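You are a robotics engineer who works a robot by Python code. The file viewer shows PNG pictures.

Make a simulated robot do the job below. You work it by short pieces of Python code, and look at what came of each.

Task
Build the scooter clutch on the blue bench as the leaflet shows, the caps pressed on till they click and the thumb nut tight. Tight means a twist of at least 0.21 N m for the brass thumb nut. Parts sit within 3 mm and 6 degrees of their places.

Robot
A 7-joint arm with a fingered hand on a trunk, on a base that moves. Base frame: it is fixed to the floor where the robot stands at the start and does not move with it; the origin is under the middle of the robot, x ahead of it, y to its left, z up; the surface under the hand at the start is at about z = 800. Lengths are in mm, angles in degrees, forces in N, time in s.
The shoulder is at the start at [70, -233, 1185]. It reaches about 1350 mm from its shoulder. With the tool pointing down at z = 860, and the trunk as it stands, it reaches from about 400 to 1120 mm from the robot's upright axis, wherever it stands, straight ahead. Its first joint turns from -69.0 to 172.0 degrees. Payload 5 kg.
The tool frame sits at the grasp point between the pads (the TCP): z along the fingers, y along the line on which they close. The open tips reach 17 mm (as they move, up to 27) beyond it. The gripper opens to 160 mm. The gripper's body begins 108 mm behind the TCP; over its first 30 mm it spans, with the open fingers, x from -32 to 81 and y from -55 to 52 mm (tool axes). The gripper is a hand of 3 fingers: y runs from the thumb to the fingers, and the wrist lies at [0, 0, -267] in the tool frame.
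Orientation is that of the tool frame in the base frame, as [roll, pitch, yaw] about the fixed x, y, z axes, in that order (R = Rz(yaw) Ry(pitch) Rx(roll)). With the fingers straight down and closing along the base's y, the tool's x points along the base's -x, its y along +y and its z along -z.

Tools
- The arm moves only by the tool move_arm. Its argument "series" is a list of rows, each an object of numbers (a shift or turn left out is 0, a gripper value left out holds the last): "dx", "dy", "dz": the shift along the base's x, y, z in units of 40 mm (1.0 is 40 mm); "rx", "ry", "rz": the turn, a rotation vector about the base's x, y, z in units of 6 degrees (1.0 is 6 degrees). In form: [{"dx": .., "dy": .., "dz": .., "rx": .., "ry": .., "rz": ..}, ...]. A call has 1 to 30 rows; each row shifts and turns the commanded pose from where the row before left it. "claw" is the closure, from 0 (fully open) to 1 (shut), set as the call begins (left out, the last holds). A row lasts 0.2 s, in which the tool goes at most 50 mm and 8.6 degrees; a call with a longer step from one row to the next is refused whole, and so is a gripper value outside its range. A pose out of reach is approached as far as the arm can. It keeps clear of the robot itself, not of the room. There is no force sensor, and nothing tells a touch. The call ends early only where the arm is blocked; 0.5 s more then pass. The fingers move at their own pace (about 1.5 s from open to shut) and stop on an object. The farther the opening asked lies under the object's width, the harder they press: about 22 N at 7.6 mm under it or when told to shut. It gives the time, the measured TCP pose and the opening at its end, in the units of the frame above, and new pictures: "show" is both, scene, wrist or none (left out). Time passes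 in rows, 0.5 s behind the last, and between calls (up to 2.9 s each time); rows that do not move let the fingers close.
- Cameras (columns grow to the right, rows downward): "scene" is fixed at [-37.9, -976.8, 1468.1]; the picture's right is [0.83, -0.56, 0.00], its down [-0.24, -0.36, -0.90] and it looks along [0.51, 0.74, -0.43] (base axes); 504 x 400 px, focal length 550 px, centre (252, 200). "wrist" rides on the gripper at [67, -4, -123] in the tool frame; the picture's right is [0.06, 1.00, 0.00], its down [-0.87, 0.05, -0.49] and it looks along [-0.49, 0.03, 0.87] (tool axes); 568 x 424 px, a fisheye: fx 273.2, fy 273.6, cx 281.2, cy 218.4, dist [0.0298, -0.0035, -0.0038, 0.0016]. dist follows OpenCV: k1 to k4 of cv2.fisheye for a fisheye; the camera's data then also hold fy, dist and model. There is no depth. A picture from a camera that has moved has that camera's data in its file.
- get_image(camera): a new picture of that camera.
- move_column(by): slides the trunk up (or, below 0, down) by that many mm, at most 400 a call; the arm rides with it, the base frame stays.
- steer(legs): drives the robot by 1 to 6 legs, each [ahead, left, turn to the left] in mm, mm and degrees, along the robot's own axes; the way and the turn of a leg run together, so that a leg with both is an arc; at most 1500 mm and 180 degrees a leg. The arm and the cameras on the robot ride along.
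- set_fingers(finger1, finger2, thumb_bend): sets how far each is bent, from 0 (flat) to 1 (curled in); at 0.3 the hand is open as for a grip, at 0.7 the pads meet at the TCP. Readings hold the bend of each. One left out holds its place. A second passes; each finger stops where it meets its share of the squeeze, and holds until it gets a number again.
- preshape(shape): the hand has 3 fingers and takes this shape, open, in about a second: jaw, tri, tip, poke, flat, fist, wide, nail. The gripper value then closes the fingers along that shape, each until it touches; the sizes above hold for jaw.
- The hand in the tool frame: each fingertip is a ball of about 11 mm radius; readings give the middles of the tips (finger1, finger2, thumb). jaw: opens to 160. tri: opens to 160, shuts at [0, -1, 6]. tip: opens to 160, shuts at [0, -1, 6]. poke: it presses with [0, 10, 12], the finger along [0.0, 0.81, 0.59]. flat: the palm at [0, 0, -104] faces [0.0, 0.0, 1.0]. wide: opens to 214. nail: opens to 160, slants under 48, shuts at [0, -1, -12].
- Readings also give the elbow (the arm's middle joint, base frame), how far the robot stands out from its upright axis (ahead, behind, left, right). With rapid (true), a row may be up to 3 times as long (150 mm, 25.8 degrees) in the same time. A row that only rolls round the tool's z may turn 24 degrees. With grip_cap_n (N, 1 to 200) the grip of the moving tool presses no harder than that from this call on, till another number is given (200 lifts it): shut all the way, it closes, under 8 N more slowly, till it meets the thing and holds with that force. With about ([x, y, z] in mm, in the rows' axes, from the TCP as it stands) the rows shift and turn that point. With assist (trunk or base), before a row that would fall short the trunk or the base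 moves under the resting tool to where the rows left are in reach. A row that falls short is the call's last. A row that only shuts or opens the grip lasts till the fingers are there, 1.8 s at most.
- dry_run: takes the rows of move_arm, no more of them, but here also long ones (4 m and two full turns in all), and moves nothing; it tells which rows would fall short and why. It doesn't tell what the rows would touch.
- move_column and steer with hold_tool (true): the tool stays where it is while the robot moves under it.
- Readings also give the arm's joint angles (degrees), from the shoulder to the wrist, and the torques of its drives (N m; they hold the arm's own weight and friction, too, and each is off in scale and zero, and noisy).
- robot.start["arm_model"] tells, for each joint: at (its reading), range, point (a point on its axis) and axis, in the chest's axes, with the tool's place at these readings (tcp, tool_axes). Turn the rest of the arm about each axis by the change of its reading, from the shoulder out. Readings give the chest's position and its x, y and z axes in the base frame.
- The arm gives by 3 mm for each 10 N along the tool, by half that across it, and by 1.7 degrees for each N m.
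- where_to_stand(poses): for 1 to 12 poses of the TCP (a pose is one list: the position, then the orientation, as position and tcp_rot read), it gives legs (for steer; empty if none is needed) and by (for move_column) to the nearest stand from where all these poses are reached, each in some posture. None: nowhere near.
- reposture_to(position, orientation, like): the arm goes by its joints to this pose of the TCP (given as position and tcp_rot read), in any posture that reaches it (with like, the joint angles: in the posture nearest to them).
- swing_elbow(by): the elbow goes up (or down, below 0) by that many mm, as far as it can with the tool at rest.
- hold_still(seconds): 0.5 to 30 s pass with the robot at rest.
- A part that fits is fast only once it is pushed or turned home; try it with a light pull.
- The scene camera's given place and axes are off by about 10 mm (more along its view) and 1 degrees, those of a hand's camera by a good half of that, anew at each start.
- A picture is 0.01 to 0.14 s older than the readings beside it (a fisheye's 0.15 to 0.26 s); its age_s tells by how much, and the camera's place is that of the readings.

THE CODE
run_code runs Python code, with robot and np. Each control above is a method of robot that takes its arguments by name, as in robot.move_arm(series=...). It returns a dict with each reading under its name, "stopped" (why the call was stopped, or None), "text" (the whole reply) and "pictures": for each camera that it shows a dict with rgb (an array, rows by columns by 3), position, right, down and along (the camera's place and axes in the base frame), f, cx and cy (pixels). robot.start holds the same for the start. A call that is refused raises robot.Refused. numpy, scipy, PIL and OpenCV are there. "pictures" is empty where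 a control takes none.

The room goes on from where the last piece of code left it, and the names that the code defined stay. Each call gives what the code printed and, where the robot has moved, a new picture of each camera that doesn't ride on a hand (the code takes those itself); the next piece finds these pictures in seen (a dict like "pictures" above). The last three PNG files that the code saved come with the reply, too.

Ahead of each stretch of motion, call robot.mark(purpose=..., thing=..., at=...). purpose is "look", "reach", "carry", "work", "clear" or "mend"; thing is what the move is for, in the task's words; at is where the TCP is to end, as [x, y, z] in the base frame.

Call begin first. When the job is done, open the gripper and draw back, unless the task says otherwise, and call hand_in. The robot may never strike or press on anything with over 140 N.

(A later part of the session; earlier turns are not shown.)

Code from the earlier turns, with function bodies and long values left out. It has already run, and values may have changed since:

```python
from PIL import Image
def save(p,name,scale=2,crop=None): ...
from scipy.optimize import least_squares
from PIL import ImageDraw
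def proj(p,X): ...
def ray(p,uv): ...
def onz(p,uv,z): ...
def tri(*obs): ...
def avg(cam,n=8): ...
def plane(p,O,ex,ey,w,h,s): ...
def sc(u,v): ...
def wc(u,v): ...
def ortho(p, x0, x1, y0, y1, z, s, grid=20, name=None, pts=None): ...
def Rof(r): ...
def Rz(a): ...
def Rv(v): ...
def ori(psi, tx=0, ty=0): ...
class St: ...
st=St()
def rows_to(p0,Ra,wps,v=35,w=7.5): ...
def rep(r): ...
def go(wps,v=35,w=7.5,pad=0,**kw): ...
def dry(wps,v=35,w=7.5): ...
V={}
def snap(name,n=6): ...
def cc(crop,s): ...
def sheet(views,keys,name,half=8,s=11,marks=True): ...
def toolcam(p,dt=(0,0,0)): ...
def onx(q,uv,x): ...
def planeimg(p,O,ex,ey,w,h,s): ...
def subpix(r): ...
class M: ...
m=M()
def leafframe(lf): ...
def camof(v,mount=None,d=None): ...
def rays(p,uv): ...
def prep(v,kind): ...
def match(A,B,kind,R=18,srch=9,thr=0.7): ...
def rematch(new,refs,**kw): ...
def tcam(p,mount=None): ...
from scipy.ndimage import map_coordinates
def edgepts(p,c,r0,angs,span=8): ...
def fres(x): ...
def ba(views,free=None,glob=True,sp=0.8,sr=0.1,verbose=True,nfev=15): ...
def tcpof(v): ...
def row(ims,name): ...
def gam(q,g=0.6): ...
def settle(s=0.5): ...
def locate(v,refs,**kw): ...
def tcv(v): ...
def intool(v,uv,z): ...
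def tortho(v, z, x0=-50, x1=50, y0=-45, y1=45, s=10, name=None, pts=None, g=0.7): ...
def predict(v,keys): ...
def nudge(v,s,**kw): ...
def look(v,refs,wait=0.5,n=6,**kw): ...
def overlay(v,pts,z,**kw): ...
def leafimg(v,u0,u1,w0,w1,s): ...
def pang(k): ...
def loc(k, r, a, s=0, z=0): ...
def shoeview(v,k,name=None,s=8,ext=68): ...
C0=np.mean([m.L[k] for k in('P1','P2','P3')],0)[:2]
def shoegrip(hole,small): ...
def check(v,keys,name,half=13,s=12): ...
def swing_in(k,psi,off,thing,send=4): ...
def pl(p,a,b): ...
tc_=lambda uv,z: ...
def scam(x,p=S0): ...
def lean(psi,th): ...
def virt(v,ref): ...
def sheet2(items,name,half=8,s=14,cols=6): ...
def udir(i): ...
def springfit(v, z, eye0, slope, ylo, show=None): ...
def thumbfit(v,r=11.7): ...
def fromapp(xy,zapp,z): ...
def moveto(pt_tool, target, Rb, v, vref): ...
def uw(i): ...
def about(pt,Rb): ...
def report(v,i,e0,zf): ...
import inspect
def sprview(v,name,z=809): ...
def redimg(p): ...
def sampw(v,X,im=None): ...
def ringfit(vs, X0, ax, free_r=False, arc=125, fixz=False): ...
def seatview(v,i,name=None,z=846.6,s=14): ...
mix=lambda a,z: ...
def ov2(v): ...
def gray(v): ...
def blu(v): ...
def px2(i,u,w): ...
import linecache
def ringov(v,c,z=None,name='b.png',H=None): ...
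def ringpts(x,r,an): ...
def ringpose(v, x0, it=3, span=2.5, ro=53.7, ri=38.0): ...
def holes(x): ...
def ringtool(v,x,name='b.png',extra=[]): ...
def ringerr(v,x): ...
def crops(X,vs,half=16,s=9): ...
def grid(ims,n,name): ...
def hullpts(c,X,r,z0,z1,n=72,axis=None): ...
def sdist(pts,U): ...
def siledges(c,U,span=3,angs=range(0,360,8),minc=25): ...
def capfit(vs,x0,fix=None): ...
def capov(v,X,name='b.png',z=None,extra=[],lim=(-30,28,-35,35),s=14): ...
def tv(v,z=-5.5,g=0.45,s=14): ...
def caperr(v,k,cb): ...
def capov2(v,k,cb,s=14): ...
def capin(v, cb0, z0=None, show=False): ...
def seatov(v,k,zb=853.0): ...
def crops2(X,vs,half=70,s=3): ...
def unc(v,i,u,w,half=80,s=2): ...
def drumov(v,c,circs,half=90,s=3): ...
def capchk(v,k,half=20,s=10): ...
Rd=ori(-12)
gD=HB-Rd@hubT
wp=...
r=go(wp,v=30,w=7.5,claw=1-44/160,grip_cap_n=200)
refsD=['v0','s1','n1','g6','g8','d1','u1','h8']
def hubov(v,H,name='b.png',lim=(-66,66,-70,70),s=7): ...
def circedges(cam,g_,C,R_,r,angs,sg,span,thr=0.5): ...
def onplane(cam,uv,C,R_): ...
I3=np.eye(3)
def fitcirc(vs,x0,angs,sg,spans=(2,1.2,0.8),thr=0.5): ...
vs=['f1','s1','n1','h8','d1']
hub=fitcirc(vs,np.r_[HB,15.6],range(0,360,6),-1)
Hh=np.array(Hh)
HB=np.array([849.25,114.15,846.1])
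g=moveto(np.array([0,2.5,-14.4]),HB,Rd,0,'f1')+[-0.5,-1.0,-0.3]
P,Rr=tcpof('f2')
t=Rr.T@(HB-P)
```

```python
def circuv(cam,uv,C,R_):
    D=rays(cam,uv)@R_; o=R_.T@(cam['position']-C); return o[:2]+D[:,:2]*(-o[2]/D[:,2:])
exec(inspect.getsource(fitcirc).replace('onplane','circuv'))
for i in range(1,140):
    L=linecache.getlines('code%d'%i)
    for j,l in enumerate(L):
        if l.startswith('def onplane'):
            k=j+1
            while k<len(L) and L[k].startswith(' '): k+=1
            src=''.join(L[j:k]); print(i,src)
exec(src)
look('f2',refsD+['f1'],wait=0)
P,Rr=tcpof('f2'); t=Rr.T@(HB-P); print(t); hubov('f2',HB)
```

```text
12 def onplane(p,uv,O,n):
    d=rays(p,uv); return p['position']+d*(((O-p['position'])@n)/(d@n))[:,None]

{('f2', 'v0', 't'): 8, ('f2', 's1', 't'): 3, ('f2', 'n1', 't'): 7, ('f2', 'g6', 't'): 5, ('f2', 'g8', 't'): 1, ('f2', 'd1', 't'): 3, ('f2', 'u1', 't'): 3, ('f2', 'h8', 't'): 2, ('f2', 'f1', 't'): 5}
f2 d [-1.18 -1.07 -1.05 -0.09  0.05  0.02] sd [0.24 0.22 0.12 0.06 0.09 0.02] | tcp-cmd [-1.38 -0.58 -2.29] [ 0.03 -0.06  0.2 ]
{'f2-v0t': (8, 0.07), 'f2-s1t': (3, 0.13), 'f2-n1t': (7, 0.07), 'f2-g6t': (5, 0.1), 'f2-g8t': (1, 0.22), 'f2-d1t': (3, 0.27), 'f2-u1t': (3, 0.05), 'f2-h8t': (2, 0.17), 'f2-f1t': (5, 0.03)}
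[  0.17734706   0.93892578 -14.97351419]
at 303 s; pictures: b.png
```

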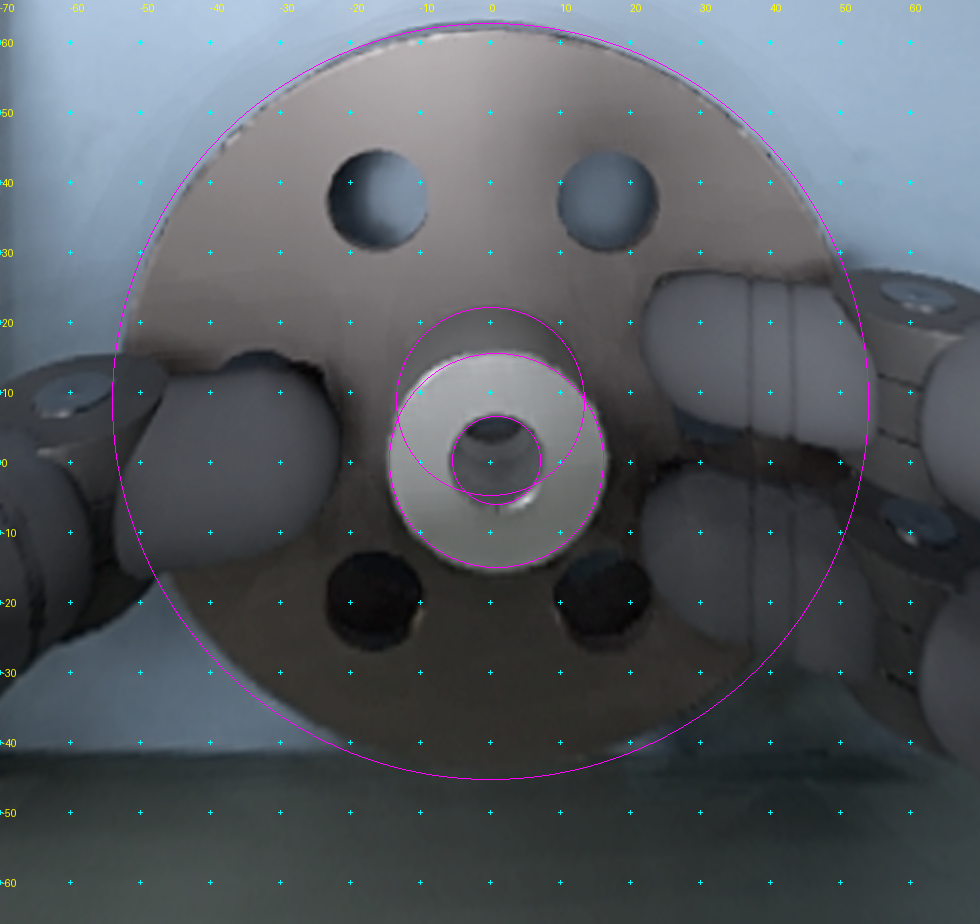

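```python
r=robot.move_arm(series=[{'dx':0.0}]*4,claw=1,grip_cap_n=24); rep(r)
look('f3',refsD+['f1'],wait=0.5)
def drumpose(v,x0,spans=(2.5,1.5,1.0),hub_angs=range(0,360,8)):
    # x: hub top centre in the tool frame, two tilts, hole phase
    q=tcv(v); g_=gray(q['rgb']); x=np.array(x0,float)
    def circs(x):
        out=[(np.zeros(3),15.85,[a for a in hub_angs if not(35<a<70 or 110<a<150 or 240<a<300)],0),(np.zeros(3),6.63,range(-70,71,10),0)]
        for k in (0,5,2,3):
            a=np.radians(x[5]+60*k); out.append((np.array([37.75*np.cos(a),37.75*np.sin(a),15.0]),8.32,range(0,360,12) if k in(0,5) else range(-70,71,10),0))
        out.append((np.array([0,0,15.0]),RD,list(range(135,226,4)),0))
        return out
    for sp in spans:
        Rm_=Rv([x[3],x[4],0]); cs=circs(x); E=[circedges(q,g_,x[:3]+Rm_@c,Rm_,r,an,sg,sp,0.35) for c,r,an,sg in cs]
        def res(y,split=False):
            Rm_=Rv([y[3],y[4],0]); o=[np.linalg.norm(circuv(q,e,y[:3]+Rm_@c,Rm_),axis=1)-r if len(e) else np.zeros(0) for e,(c,r,an,sg) in zip(E,circs(y))]
            return o if split else np.concatenate(o)
        f=least_squares(res,x,loss='soft_l1',f_scale=0.12); x=f.x
    print(v,'drum',x.round(2),[len(e) for e in E],[float(np.median(o).round(2)) if len(o) else None for o in res(x,True)],np.median(np.abs(f.fun)).round(2)); return x
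def drumov2(v,x,name=None,s=6):
    q=tcv(v); im=tortho(v,x[2],x0=-60,x1=70,y0=-65,y1=65,s=s); d=ImageDraw.Draw(im); Rm_=Rv([x[3],x[4],0]); an=np.radians(np.arange(0,360,5.)); o=q['position']
    cs=[(np.zeros(3),15.85),(np.zeros(3),6.63),(np.array([0,0,15.]),RD)]+[(np.array([37.75*np.cos(np.radians(x[5]+60*k)),37.75*np.sin(np.radians(x[5]+60*k)),15.]),8.32) for k in range(6)]
    for c,r in cs:
        X=x[:3]+(c+np.c_[r*np.cos(an),r*np.sin(an),0*an])@Rm_.T; U=o+(X-o)*((x[2]-o[2])/(X[:,2:]-o[2]))
        for u in U: a,b=(u[1]+65)*s,(70-u[0])*s; d.ellipse([a-1,b-1,a+1,b+1],fill=(255,0,255))
    if name: im.save(name)
    return im
RD=60.6
P,Rr=tcpof('f1'); print(Rr.T@(HB-P)); drumpose('f1',np.r_[Rr.T@(HB-P),0,0,30])
xd2=drumpose('f2',np.r_[t,0,0,30]); xd3=drumpose('f3',xd2+[0,1,0,0,0,0])
robot.mark(purpose='carry',thing='drum',at=[float(C0[0]),float(C0[1]),868.0])
go((st.p+[0,0,17],Rd),v=5)
look('f4',refsD+['f1']); xd4=drumpose('f4',xd3)
row([drumov2('f3',xd3),drumov2('f4',xd4)],'b.png')
```

```text
t 305.4 pos [850.1 114.7 831.9] err [-0.5  0.9 -1.5] roterr [ 0.27 -0.16  0.2 ] gap 20.5 stop None
   j [106.5, 3.1, -117.2, 77.4, -67.4, 21.3, 86.6] tq [75.49, -1.09, 16.28, -9.1, 0.05, -1.01, 0.32] tips [[15.4, 19.5, -11.6], [-15.0, 19.8, -11.7], [-0.3, -23.5, -14.2]]
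t 305.9 pos [850.1 114.8 832. ] err [-0.5  1.  -1.4] roterr [ 0.37 -0.18  0.2 ] gap 20.4 stop None
   j [106.5, 3.1, -117.2, 77.5, -67.4, 21.2, 86.6] tq [75.17, -1.36, 14.35, -11.01, 0.27, -0.59, 0.18] tips [[15.4, 19.5, -11.6], [-14.7, 19.9, -11.9], [-0.4, -24.5, -13.2]]
{('f3', 'v0', 't'): 5, ('f3', 's1', 't'): 3, ('f3', 'n1', 't'): 4, ('f3', 'g6', 't'): 6, ('f3', 'g8', 't'): 1, ('f3', 'd1', 't'): 2, ('f3', 'u1', 't'): 3, ('f3', 'h8', 't'): 1, ('f3', 'f1', 't'): 8}
f3 d [-0.88 -0.13 -1.75  0.03  0.05  0.09] sd [0.25 0.22 0.14 0.06 0.09 0.02] | tcp-cmd [-1.15 -0.61 -2.52] [ 0.37 -0.17  0.21]
{'f3-v0t': (5, 0.09), 'f3-s1t': (3, 0.12), 'f3-n1t': (4, 0.06), 'f3-g6t': (6, 0.08), 'f3-g8t': (1, 0.16), 'f3-d1t': (2, 0.3), 'f3-u1t': (3, 0.03), 'f3-h8t': (1, 0.17), 'f3-f1t': (8, 0.04)}
[-0.24323391  6.38434326 15.380519  ]
f1 drum [-0.22  6.29 15.17  0.14  0.44 30.49] [29, 15, 28, 30, 10, 15, 17] [-0.04, 0.11, 0.11, 0.0, -0.01, -0.1, 0.01] 0.13
f2 drum [  0.16   0.94 -14.84  -0.09   0.28  30.42] [29, 15, 27, 28, 11, 15, 9] [0.01, 0.09, 0.05, -0.02, -0.05, -0.12, -0.08] 0.1
f3 drum [  0.02   1.18 -14.8    0.41   0.37  30.26] [29, 15, 27, 28, 2, 15, 8] [0.0, 0.06, 0.06, 0.0, -0.23, -0.13, -0.11] 0.1
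t 307.2 pos [849.3 115.8 850.1] err [-1.3  2.  -0.3] roterr [-0.   0.   0.3] gap 19.5 stop None
   j [107.5, 2.9, -116.6, 77.3, -68.6, 22.2, 86.4] tq [78.09, 1.06, 14.76, -13.15, -0.14, -0.84, 0.22] tips [[15.4, 20.0, -10.5], [-14.7, 19.9, -11.9], [-0.6, -24.0, -13.5]]
t 307.7 pos [849.5 115.4 849.6] err [-1.1  1.6 -0.8] roterr [-0.   0.   0.3] gap 19.5 stop None
   j [107.5, 3.0, -116.6, 77.3, -68.6, 22.2, 86.4] tq [79.56, -0.38, 14.97, -12.59, -0.04, -0.88, 0.32] tips [[15.4, 20.0, -10.5], [-14.7, 19.9, -11.9], [-0.6, -24.0, -13.5]]
{('f4', 'v0', 't'): 8, ('f4', 's1', 't'): 3, ('f4', 'n1', 't'): 5, ('f4', 'g6', 't'): 5, ('f4', 'g8', 't'): 1, ('f4', 'd1', 't'): 2, ('f4', 'u1', 't'): 4, ('f4', 'h8', 't'): 3, ('f4', 'f1', 't'): 7}
f4 d [ 0.29 -0.13 -2.07 -0.   -0.02  0.03] sd [0.27 0.24 0.13 0.06 0.09 0.02] | tcp-cmd [-1.18  0.64 -2.54] [ 0.02 -0.12  0.2 ]
{'f4-v0t': (8, 0.07), 'f4-s1t': (3, 0.09), 'f4-n1t': (5, 0.1), 'f4-g6t': (5, 0.13), 'f4-g8t': (1, 0.22), 'f4-d1t': (2, 0.15), 'f4-u1t': (4, 0.04), 'f4-h8t': (3, 0.17), 'f4-f1t': (7, 0.06)}
f4 drum [ -0.07   2.   -14.23   2.8    0.98  30.48] [29, 15, 27, 28, 1, 14, 14] [0.05, 0.06, 0.02, -0.03, -0.61, -0.11, -0.11] 0.1
at 308 s; pictures: scene, b.png
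```

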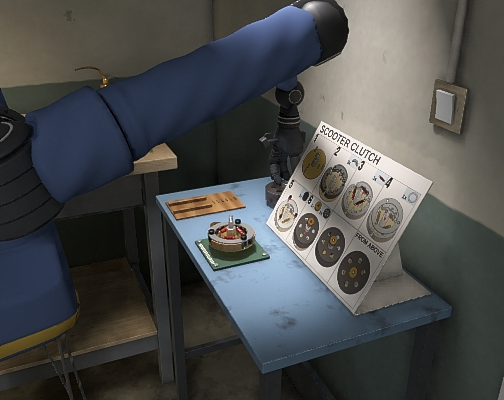

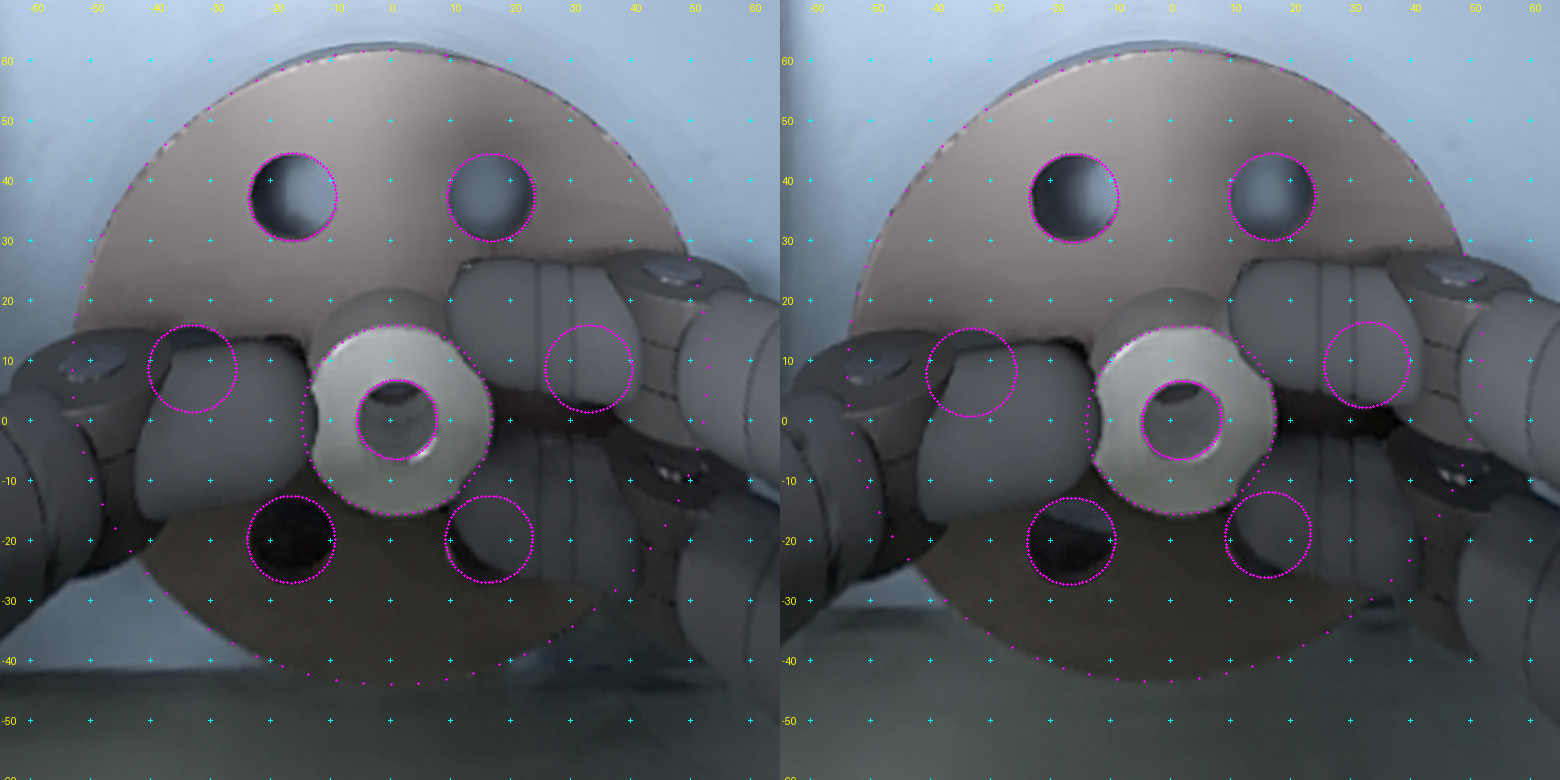

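```python
Rl=Rd@Rv([-2.8,-0.6,0]); S=m.L['S']
bt=xd4[:3]+Rv([2.8,0.6,0])@np.array([0,0,18.])   # lower mouth of the bore
h=S+[0,0,5.5]-Rl@bt-np.array([-0.7,1.5,-1.5]); print(h)
wp=[(np.array([838,118,872.]),Rl),(np.array([795,130,900.]),Rl),(np.array([720,138,935.]),Rl),(np.array([635,60,946.]),Rl),(np.r_[h[:2],944],Rl)]
go(wp,v=22)
go((h,Rl),v=10)
refsP=['v0','v1','v2','h8','g4','u0','u5','u8','c5']
look('f5',refsP); xd5=drumpose('f5',xd4)
def drumerr(v,x,bias=(0,0.35)):
    P,Rr=tcpof(v); Rm_=Rr@Rv([x[3]-bias[0],x[4]-bias[1],0]); top=P+Rr@x[:3]; a=Rm_[:,2]; low=top+18*a
    rv=np.cross(a,[0,0,-1.]); print('bore mouth - shaft top',(low-S).round(2),'hub top',(top-S).round(2),'skirt centre',(top+47*a-S).round(2),'to level turn',np.degrees(rv).round(2)); return low-S,np.degrees(rv)
e,rv=drumerr('f5',xd5); drumov2('f5',xd5,'b.png'); save(V['f5'],'a.png',2)
```

```text
[574.20302653 -22.91061822 906.42128466]
t 312.2 pos [569.6 -22.6 943.4] err [-4.6  0.3 -0.6] roterr [-0.1   0.02  0.21] gap 19.2 stop None
   j [116.6, 26.5, -105.1, 127.9, -71.0, 15.2, 113.1] tq [58.06, -8.34, 16.28, -8.93, -0.12, -1.02, 0.26] tips [[14.7, 19.2, -11.0], [-14.7, 19.9, -11.9], [0.2, -24.4, -13.6]]
t 313.3 pos [572.7 -21.9 906. ] err [-1.5  1.  -0.4] roterr [-0.25  0.26  0.21] gap 19.2 stop None
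   j [113.9, 25.8, -107.1, 127.7, -70.0, 11.6, 113.0] tq [60.13, -6.48, 17.85, -8.93, 0.04, -0.97, 0.11] tips [[14.7, 19.2, -11.0], [-14.7, 19.9, -11.9], [0.2, -24.4, -13.6]]
t 313.8 pos [572.6 -21.7 906.3] err [-1.6  1.2 -0.1] roterr [-0.25  0.26  0.21] gap 19.2 stop None
   j [113.9, 25.8, -107.0, 127.7, -70.0, 11.5, 113.0] tq [59.45, -5.92, 16.29, -11.12, -0.08, -0.99, 0.19] tips [[14.7, 19.2, -11.0], [-14.7, 19.9, -11.9], [0.2, -24.4, -13.6]]
{('f5', 'v0', 't'): 11, ('f5', 'v1', 't'): 15, ('f5', 'v2', 't'): 15, ('f5', 'h8', 't'): 9, ('f5', 'g4', 't'): 8, ('f5', 'u0', 't'): 7, ('f5', 'u5', 't'): 12, ('f5', 'u8', 't'): 11, ('f5', 'c5', 't'): 17, ('f5', 'v0', 'l'): 20, ('f5', 'v1', 'l'): 22, ('f5', 'v2', 'l'): 23, ('f5', 'h8', 'l'): 12, ('f5', 'g4', 'l'): 3, ('f5', 'u0', 'l'): 20, ('f5', 'u5', 'l'): 20, ('f5', 'u8', 'l'): 22, ('f5', 'c5', 'l'): 21}
f5 d [-0.92  0.07  0.14  0.03  0.02  0.11] sd [0.1  0.06 0.07 0.01 0.02 0.01] | tcp-cmd [-1.83  0.46 -2.29] [-0.25  0.14  0.18]
{'f5-v0t': (11, 0.08), 'f5-v1t': (15, 0.07), 'f5-v2t': (15, 0.08), 'f5-h8t': (9, 0.1), 'f5-g4t': (8, 0.11), 'f5-u0t': (7, 0.25), 'f5-u5t': (12, 0.09), 'f5-u8t': (11, 0.07), 'f5-c5t': (17, 0.07), 'f5-v0l': (20, 0.03), 'f5-v1l': (22, 0.03), 'f5-v2l': (23, 0.03), 'f5-h8l': (12, 0.03), 'f5-g4l': (3, 0.05), 'f5-u0l': (20, 0.03), 'f5-u5l': (20, 0.03), 'f5-u8l': (22, 0.03), 'f5-c5l': (21, 0.03)}
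f5 drum [ -0.12   1.64 -13.96   2.97   0.78  30.37] [29, 13, 26, 23, 2, 15, 21] [-0.04, 0.09, -0.11, -0.54, 0.41, -0.03, 0.01] 0.15
bore mouth - shaft top [-1.12 -1.48  4.42] hub top [-1.12 -1.34 22.42] skirt centre [ -1.12  -1.71 -24.58] to level turn [ 0.45 -0.01  0.  ]
at 314 s; pictures: scene, b.png, a.png
```

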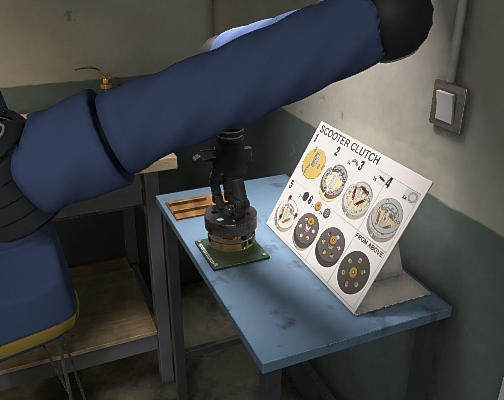

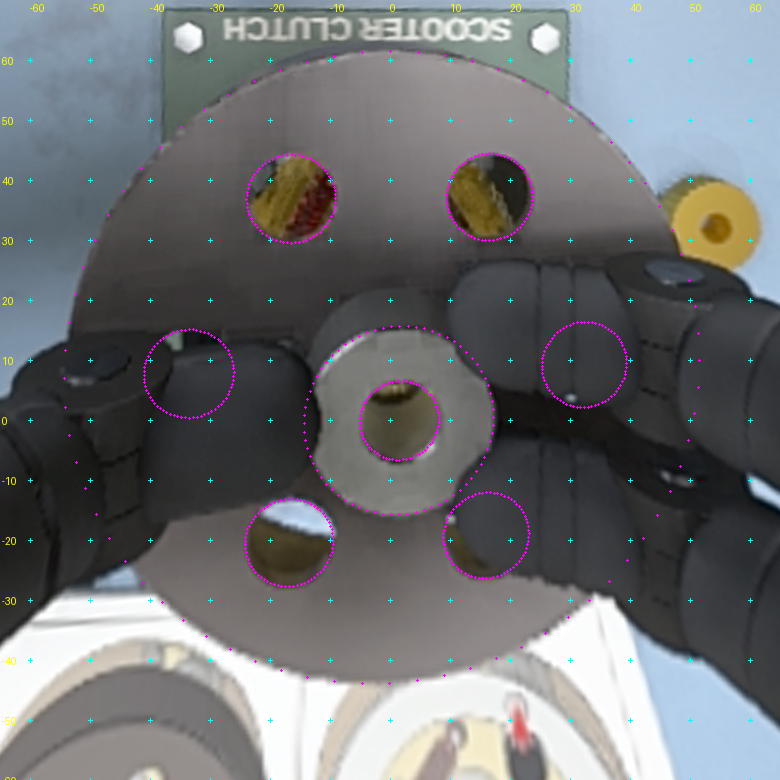

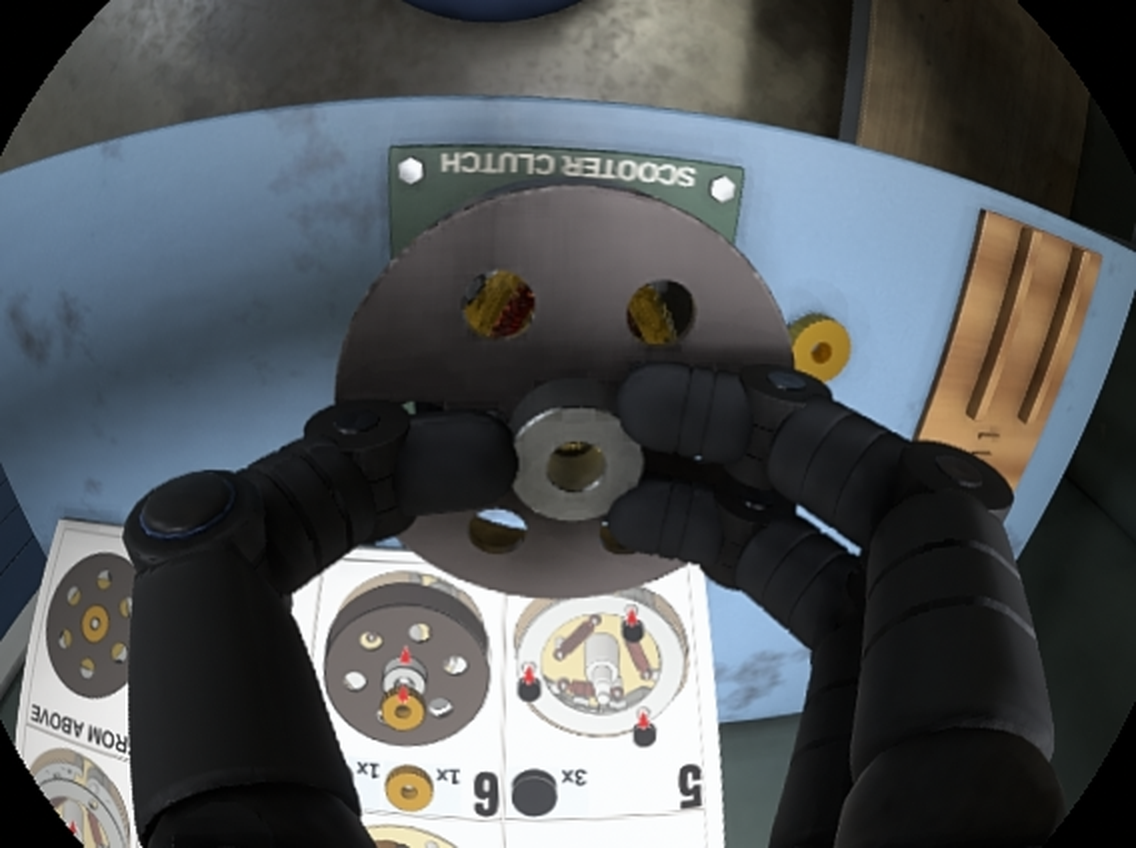

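```python
Rl=Rv([0.4,0,0])@Rl; bt=xd5[:3]+Rv([2.97,0.43,0])@np.array([0,0,18.])
go((about(bt,Rl)+[0.8,1.1,-3.8],Rl),v=2.2,w=1)
look('f6',refsP+['f5']); xd6=drumpose('f6',xd5,spans=(1.2,0.9)); e,rv=drumerr('f6',xd6)
if np.linalg.norm(e[:2])<1.1:
    go((st.p+np.r_[-0.6*e[:2],-12],Rl),v=3)
    look('f7',refsP+['f5']); xd7=drumpose('f7',xd6,spans=(1.2,0.9)); e,rv=drumerr('f7',xd7); drumov2('f7',xd7,'b.png')
```

```text
t 314.7 pos [573.4 -19.5 901.3] err [-1.6  2.3 -1.3] roterr [-0.11 -0.06  0.22] gap 19.1 stop None
   j [113.4, 25.9, -107.1, 127.7, -69.6, 10.7, 112.9] tq [57.98, -8.29, 16.28, -9.1, 0.0, -1.0, 0.39] tips [[14.7, 19.2, -11.0], [-14.7, 19.9, -11.9], [0.2, -24.4, -13.6]]
t 315.2 pos [573.5 -19.5 901.1] err [-1.5  2.3 -1.5] roterr [-0.11 -0.06  0.22] gap 19.1 stop None
   j [113.4, 25.9, -107.1, 127.7, -69.6, 10.7, 112.9] tq [58.18, -6.32, 16.92, -9.56, 0.15, -1.03, 0.36] tips [[14.7, 19.2, -11.0], [-14.7, 19.9, -11.9], [0.2, -24.4, -13.6]]
{('f6', 'v0', 't'): 10, ('f6', 'v1', 't'): 14, ('f6', 'v2', 't'): 11, ('f6', 'h8', 't'): 7, ('f6', 'g4', 't'): 6, ('f6', 'u0', 't'): 6, ('f6', 'u5', 't'): 10, ('f6', 'u8', 't'): 11, ('f6', 'c5', 't'): 12, ('f6', 'f5', 't'): 29, ('f6', 'v0', 'l'): 21, ('f6', 'v1', 'l'): 25, ('f6', 'v2', 'l'): 26, ('f6', 'h8', 'l'): 12, ('f6', 'g4', 'l'): 4, ('f6', 'u0', 'l'): 20, ('f6', 'u5', 'l'): 23, ('f6', 'u8', 'l'): 22, ('f6', 'c5', 'l'): 19, ('f6', 'f5', 'l'): 35}
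f6 d [-0.82 -0.04 -0.35 -0.04  0.07  0.1 ] sd [0.08 0.05 0.07 0.01 0.02 0.01] | tcp-cmd [-1.24  1.2  -3.21] [-0.17 -0.1   0.19]
{'f6-v0t': (10, 0.1), 'f6-v1t': (14, 0.08), 'f6-v2t': (11, 0.08), 'f6-h8t': (7, 0.1), 'f6-g4t': (6, 0.1), 'f6-u0t': (6, 0.3), 'f6-u5t': (10, 0.09), 'f6-u8t': (11, 0.1), 'f6-c5t': (12, 0.09), 'f6-f5t': (29, 0.04), 'f6-v0l': (21, 0.03), 'f6-v1l': (25, 0.03), 'f6-v2l': (26, 0.03), 'f6-h8l': (12, 0.03), 'f6-g4l': (4, 0.05), 'f6-u0l': (20, 0.03), 'f6-u5l': (23, 0.03), 'f6-u8l': (22, 0.02), 'f6-c5l': (19, 0.02), 'f6-f5l': (35, 0.02)}
f6 drum [ -0.2    1.29 -13.67   1.8    0.77  30.35] [29, 15, 26, 25, 2, 15, 21] [-0.06, 0.07, 0.03, -0.03, -0.27, -0.07, -0.02] 0.12
bore mouth - shaft top [ 0.38  0.39 -0.61] hub top [ 0.23  0.02 17.38] skirt centre [  0.63   0.98 -29.61] to level turn [-1.17  0.49  0.  ]
t 316.6 pos [573.2 -21.1 889.8] err [-1.6  1.  -0.8] roterr [-0.11 -0.06  0.22] gap 19.1 stop None
   j [112.6, 25.8, -107.5, 127.7, -69.5, 9.6, 112.8] tq [58.65, -6.65, 16.39, -10.13, 0.03, -1.02, 0.27] tips [[14.7, 19.2, -11.0], [-14.7, 19.9, -11.9], [0.2, -24.4, -13.6]]
t 317.1 pos [573.2 -21.1 889.9] err [-1.6  1.  -0.7] roterr [-0.11 -0.06  0.22] gap 19.1 stop None
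   j [112.6, 25.8, -107.5, 127.7, -69.5, 9.6, 112.8] tq [59.71, -6.86, 17.12, -8.7, 0.15, -0.8, 0.18] tips [[14.7, 19.2, -11.0], [-14.7, 19.9, -11.9], [0.2, -24.4, -13.6]]
{('f7', 'v0', 't'): 11, ('f7', 'v1', 't'): 10, ('f7', 'v2', 't'): 11, ('f7', 'h8', 't'): 5, ('f7', 'g4', 't'): 3, ('f7', 'u0', 't'): 6, ('f7', 'u5', 't'): 12, ('f7', 'u8', 't'): 11, ('f7', 'c5', 't'): 14, ('f7', 'f5', 't'): 26, ('f7', 'v0', 'l'): 21, ('f7', 'v1', 'l'): 25, ('f7', 'v2', 'l'): 21, ('f7', 'h8', 'l'): 10, ('f7', 'g4', 'l'): 6, ('f7', 'u0', 'l'): 16, ('f7', 'u5', 'l'): 21, ('f7', 'u8', 'l'): 20, ('f7', 'c5', 'l'): 20, ('f7', 'f5', 'l'): 27}
f7 d [ 0.44 -0.42 -0.16 -0.08  0.06  0.07] sd [0.09 0.05 0.08 0.01 0.02 0.01] | tcp-cmd [-0.93  0.77 -1.37] [-0.16 -0.06  0.18]
{'f7-v0t': (11, 0.11), 'f7-v1t': (10, 0.1), 'f7-v2t': (11, 0.11), 'f7-h8t': (5, 0.16), 'f7-g4t': (3, 0.12), 'f7-u0t': (6, 0.37), 'f7-u5t': (12, 0.09), 'f7-u8t': (11, 0.09), 'f7-c5t': (14, 0.1), 'f7-f5t': (26, 0.05), 'f7-v0l': (21, 0.04), 'f7-v1l': (25, 0.03), 'f7-v2l': (21, 0.03), 'f7-h8l': (10, 0.03), 'f7-g4l': (6, 0.09), 'f7-u0l': (16, 0.03), 'f7-u5l': (21, 0.02), 'f7-u8l': (20, 0.02), 'f7-c5l': (20, 0.02), 'f7-f5l': (27, 0.02)}
f7 drum [ -0.15   1.26 -13.68   1.89   0.74  30.28] [29, 15, 23, 23, 3, 15, 21] [-0.06, 0.06, -0.08, -0.03, -0.05, -0.04, -0.01] 0.14
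bore mouth - shaft top [  0.41  -0.32 -10.75] hub top [ 0.27 -0.67  7.24] skirt centre [  0.64   0.23 -39.75] to level turn [-1.09  0.46  0.  ]
at 317 s; pictures: scene, b.png
```

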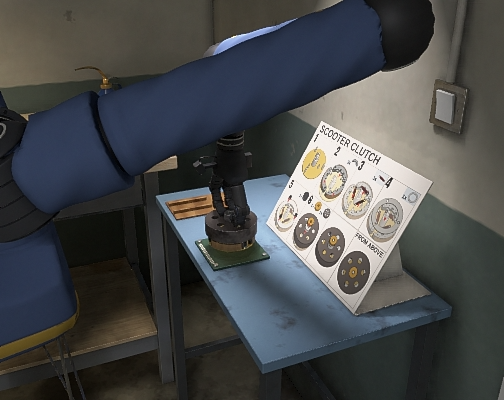

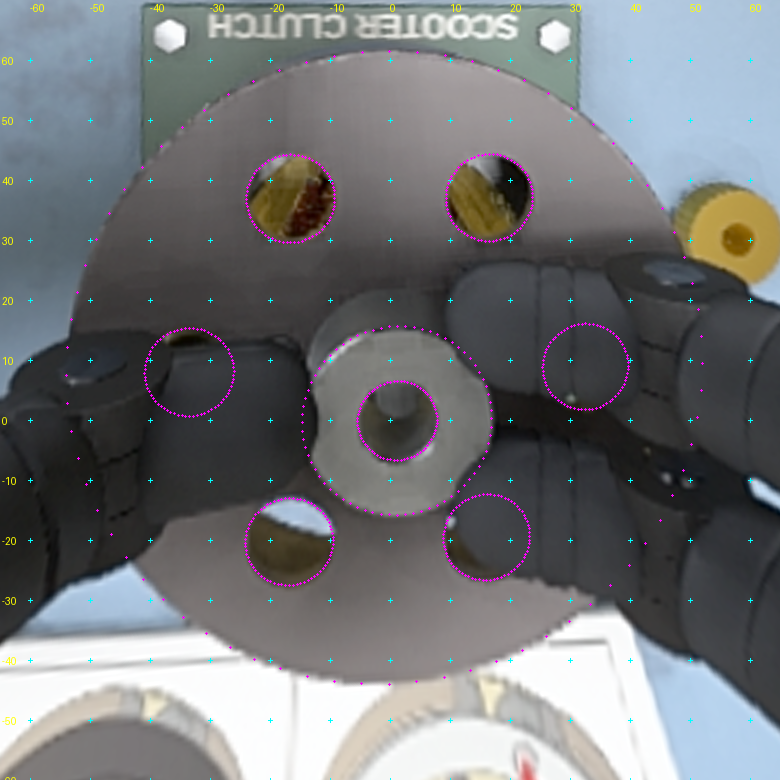

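```python
Rl=Rv([-1.0,0.4,0])@Rl; bt=xd7[:3]+Rv([1.89,0.39,0])@np.array([0,0,18.])
p1=about(bt,Rl)+[-0.3,0.25,0]
go([(p1+[0,0,-3],Rl),(p1+[0,0,-13],Rl)],v=2.5,w=1)
look('f8',refsP+['f5']); xd8=drumpose('f8',xd7,spans=(1.5,0.9)); e,rv=drumerr('f8',xd8); drumov2('f8',xd8,'b.png')
```

```text
t 318.7 pos [572.4 -20.5 876.5] err [-2.1  1.2 -1.1] roterr [-0.28 -0.21  0.21] gap 19.2 stop None
   j [111.8, 24.8, -108.6, 127.2, -69.5, 8.8, 112.9] tq [61.32, -7.35, 16.23, -8.03, -0.02, -1.01, 0.17] tips [[15.1, 18.6, -12.8], [-14.7, 19.9, -11.9], [0.2, -24.4, -13.6]]
t 319.2 pos [572.3 -20.4 876.6] err [-2.2  1.3 -1. ] roterr [-0.28 -0.21  0.21] gap 19.2 stop None
   j [111.8, 24.8, -108.6, 127.2, -69.5, 8.8, 112.9] tq [61.58, -7.24, 18.06, -8.18, -0.08, -0.88, 0.43] tips [[15.1, 18.6, -12.8], [-14.7, 19.9, -11.9], [0.2, -24.4, -13.6]]
{('f8', 'v0', 't'): 10, ('f8', 'v1', 't'): 11, ('f8', 'v2', 't'): 10, ('f8', 'h8', 't'): 6, ('f8', 'g4', 't'): 4, ('f8', 'u0', 't'): 7, ('f8', 'u5', 't'): 11, ('f8', 'u8', 't'): 8, ('f8', 'c5', 't'): 12, ('f8', 'f5', 't'): 19, ('f8', 'v0', 'l'): 21, ('f8', 'v1', 'l'): 21, ('f8', 'v2', 'l'): 17, ('f8', 'h8', 'l'): 7, ('f8', 'g4', 'l'): 6, ('f8', 'u0', 'l'): 14, ('f8', 'u5', 'l'): 21, ('f8', 'u8', 'l'): 23, ('f8', 'c5', 'l'): 20, ('f8', 'f5', 'l'): 21}
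f8 d [ 1.15 -0.28  0.63 -0.06  0.08  0.03] sd [0.09 0.05 0.08 0.01 0.02 0.01] | tcp-cmd [-1.25  0.77 -1.75] [-0.15 -0.18  0.18]
{'f8-v0t': (10, 0.18), 'f8-v1t': (11, 0.11), 'f8-v2t': (10, 0.08), 'f8-h8t': (6, 0.18), 'f8-g4t': (4, 0.12), 'f8-u0t': (7, 0.42), 'f8-u5t': (11, 0.09), 'f8-u8t': (8, 0.07), 'f8-c5t': (12, 0.09), 'f8-f5t': (19, 0.05), 'f8-v0l': (21, 0.03), 'f8-v1l': (21, 0.03), 'f8-v2l': (17, 0.02), 'f8-h8l': (7, 0.03), 'f8-g4l': (6, 0.1), 'f8-u0l': (14, 0.03), 'f8-u5l': (21, 0.02), 'f8-u8l': (23, 0.02), 'f8-c5l': (20, 0.02), 'f8-f5l': (21, 0.03)}
f8 drum [ -0.11   1.21 -13.74   2.     0.76  30.08] [29, 14, 25, 20, 3, 13, 21] [-0.12, 0.03, 0.1, -0.13, 0.01, -0.09, -0.02] 0.14
bore mouth - shaft top [ -0.27  -0.14 -24.07] hub top [-0.31 -0.14 -6.07] skirt centre [ -0.21  -0.14 -53.07] to level turn [0.   0.13 0.  ]
at 319 s; pictures: scene, b.png
```

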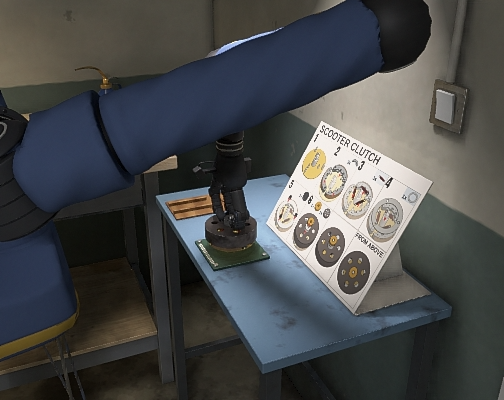

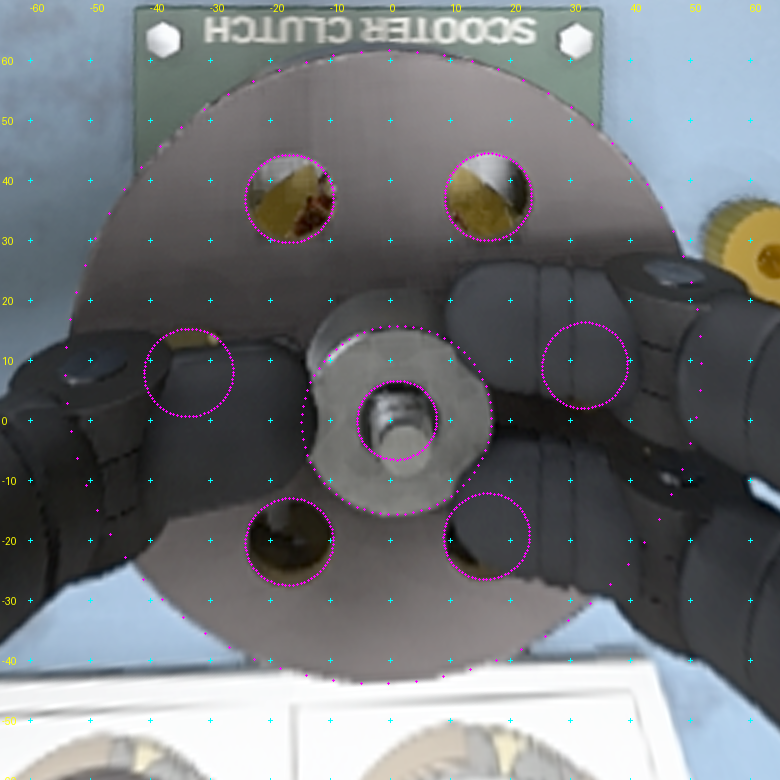

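```python
go((st.p+[0.2,0.1,-10.5],Rl),v=2.5)
look('f9',refsP+['f5']); xd9=drumpose('f9',xd8,spans=(1.8,0.9)); e,rv=drumerr('f9',xd9); drumov2('f9',xd9,'b.png')
```

```text
t 320.6 pos [574.1 -19.6 869.6] err [-0.6  2.   2.5] roterr [-0.26 -0.12  0.21] gap 19.5 stop None
   j [111.1, 24.8, -108.9, 127.0, -69.3, 8.0, 112.7] tq [56.17, -5.36, 13.82, -8.92, -0.55, -1.15, 0.16] tips [[15.1, 18.6, -12.8], [-14.7, 19.9, -11.9], [0.2, -24.4, -13.6]]
t 321.1 pos [574.1 -19.6 869.6] err [-0.6  2.   2.5] roterr [-0.08 -0.25  0.21] gap 19.5 stop None
   j [111.1, 24.8, -108.9, 127.0, -69.3, 8.0, 112.7] tq [57.6, -5.45, 12.8, -7.69, -0.63, -1.03, 0.18] tips [[15.1, 18.6, -12.8], [-14.7, 19.9, -11.9], [0.2, -24.4, -13.6]]
{('f9', 'v0', 't'): 10, ('f9', 'v1', 't'): 8, ('f9', 'v2', 't'): 11, ('f9', 'h8', 't'): 3, ('f9', 'g4', 't'): 2, ('f9', 'u0', 't'): 5, ('f9', 'u5', 't'): 11, ('f9', 'u8', 't'): 9, ('f9', 'c5', 't'): 9, ('f9', 'f5', 't'): 20, ('f9', 'v0', 'l'): 21, ('f9', 'v1', 'l'): 21, ('f9', 'v2', 'l'): 16, ('f9', 'h8', 'l'): 6, ('f9', 'g4', 'l'): 5, ('f9', 'u0', 'l'): 13, ('f9', 'u5', 'l'): 21, ('f9', 'u8', 'l'): 20, ('f9', 'c5', 'l'): 19, ('f9', 'f5', 'l'): 20}
f9 d [-0.81  0.4  -0.31 -0.03  0.09  0.03] sd [0.09 0.05 0.09 0.01 0.02 0.01] | tcp-cmd [-0.62  0.58  1.31] [-0.08 -0.18  0.18]
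{'f9-v0t': (10, 0.13), 'f9-v1t': (8, 0.09), 'f9-v2t': (11, 0.09), 'f9-h8t': (3, 0.11), 'f9-g4t': (2, 0.04), 'f9-u0t': (5, 0.45), 'f9-u5t': (11, 0.08), 'f9-u8t': (9, 0.08), 'f9-c5t': (9, 0.05), 'f9-f5t': (20, 0.07), 'f9-v0l': (21, 0.04), 'f9-v1l': (21, 0.03), 'f9-v2l': (16, 0.03), 'f9-h8l': (6, 0.02), 'f9-g4l': (5, 0.07), 'f9-u0l': (13, 0.03), 'f9-u5l': (21, 0.03), 'f9-u8l': (20, 0.04), 'f9-c5l': (19, 0.02), 'f9-f5l': (20, 0.03)}
f9 drum [ -0.03   1.24 -14.14   2.21   0.88  30.23] [28, 10, 26, 22, 2, 15, 16] [-0.01, 0.06, 0.04, -0.26, 0.23, -0.07, 0.03] 0.12
bore mouth - shaft top [  0.44  -0.26 -31.12] hub top [  0.45  -0.22 -13.12] skirt centre [  0.42  -0.32 -60.12] to level turn [ 0.13 -0.04  0.  ]
at 321 s; pictures: scene, b.png
```

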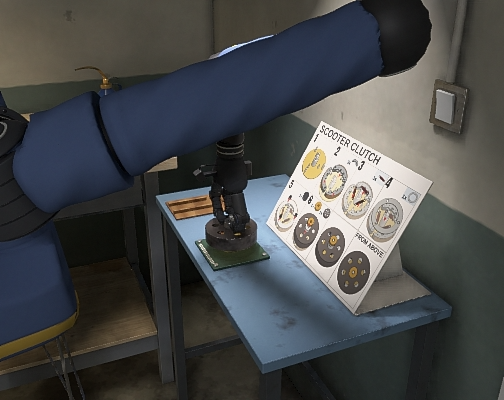

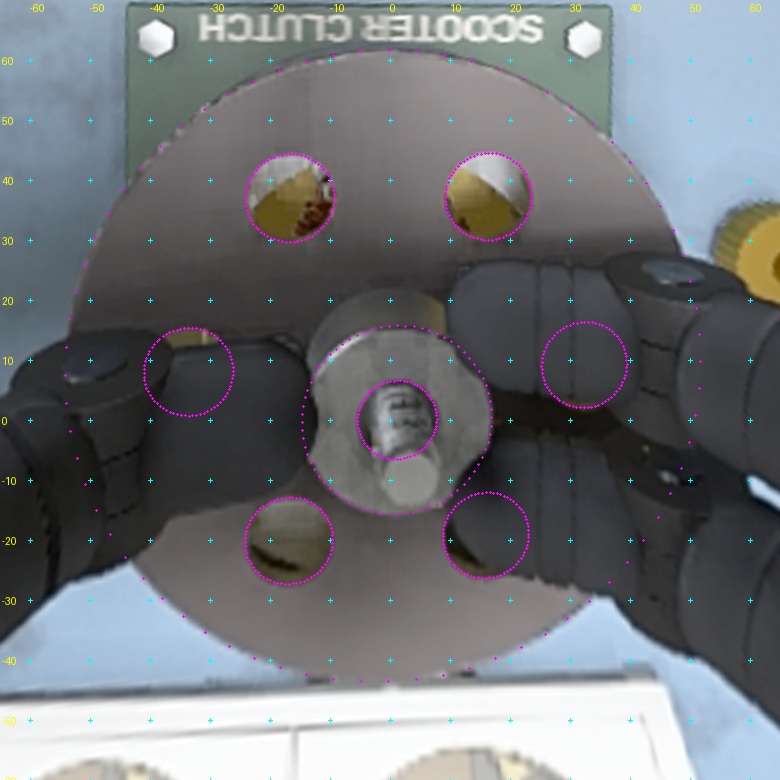

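```python
nW=np.array([0.979,-0.204,0]); nW/=np.linalg.norm(nW); al=np.array([-0.204,-0.979,0]); al/=np.linalg.norm(al)
up=nW*np.sin(np.radians(27))+np.array([0,0,np.cos(np.radians(27))]); O=np.array([721,37,799.])
ims=[]
for v in ['v2','h5','r7','e1']:
    ims.append(Image.fromarray(plane(gam(camof(v),0.9),O+up*150,al,-up,425,150,3.6)))
W,H=ims[0].size; o=Image.new('RGB',(W,H*2))
for i in (0,1): o.paste(ims[i],(0,i*H))
o.save('a.png'); o=Image.new('RGB',(W,H*2))
for i in (2,3): o.paste(ims[i],(0,(i-2)*H))
o.save('b.png')
XN=np.array([602,91,812.])
nt=fitcirc(['d1','t7','m1','q6','h8','e10'],[601.5,90,812,15.5],range(0,360,5),0,spans=(3,1.5,1.0))
grid(crops(XN-[0,0,6],['d1','t7','m1','q6','h8','e10','u3','n1'],half=40,s=4),4,'c.png')
```

```text
[602.8   94.9  809.6   16.43] {'d1': 60, 't7': 37, 'm1': 22, 'q6': 31, 'h8': 39, 'e10': 31} 0.36
at 321 s; pictures: a.png, b.png, c.png
```

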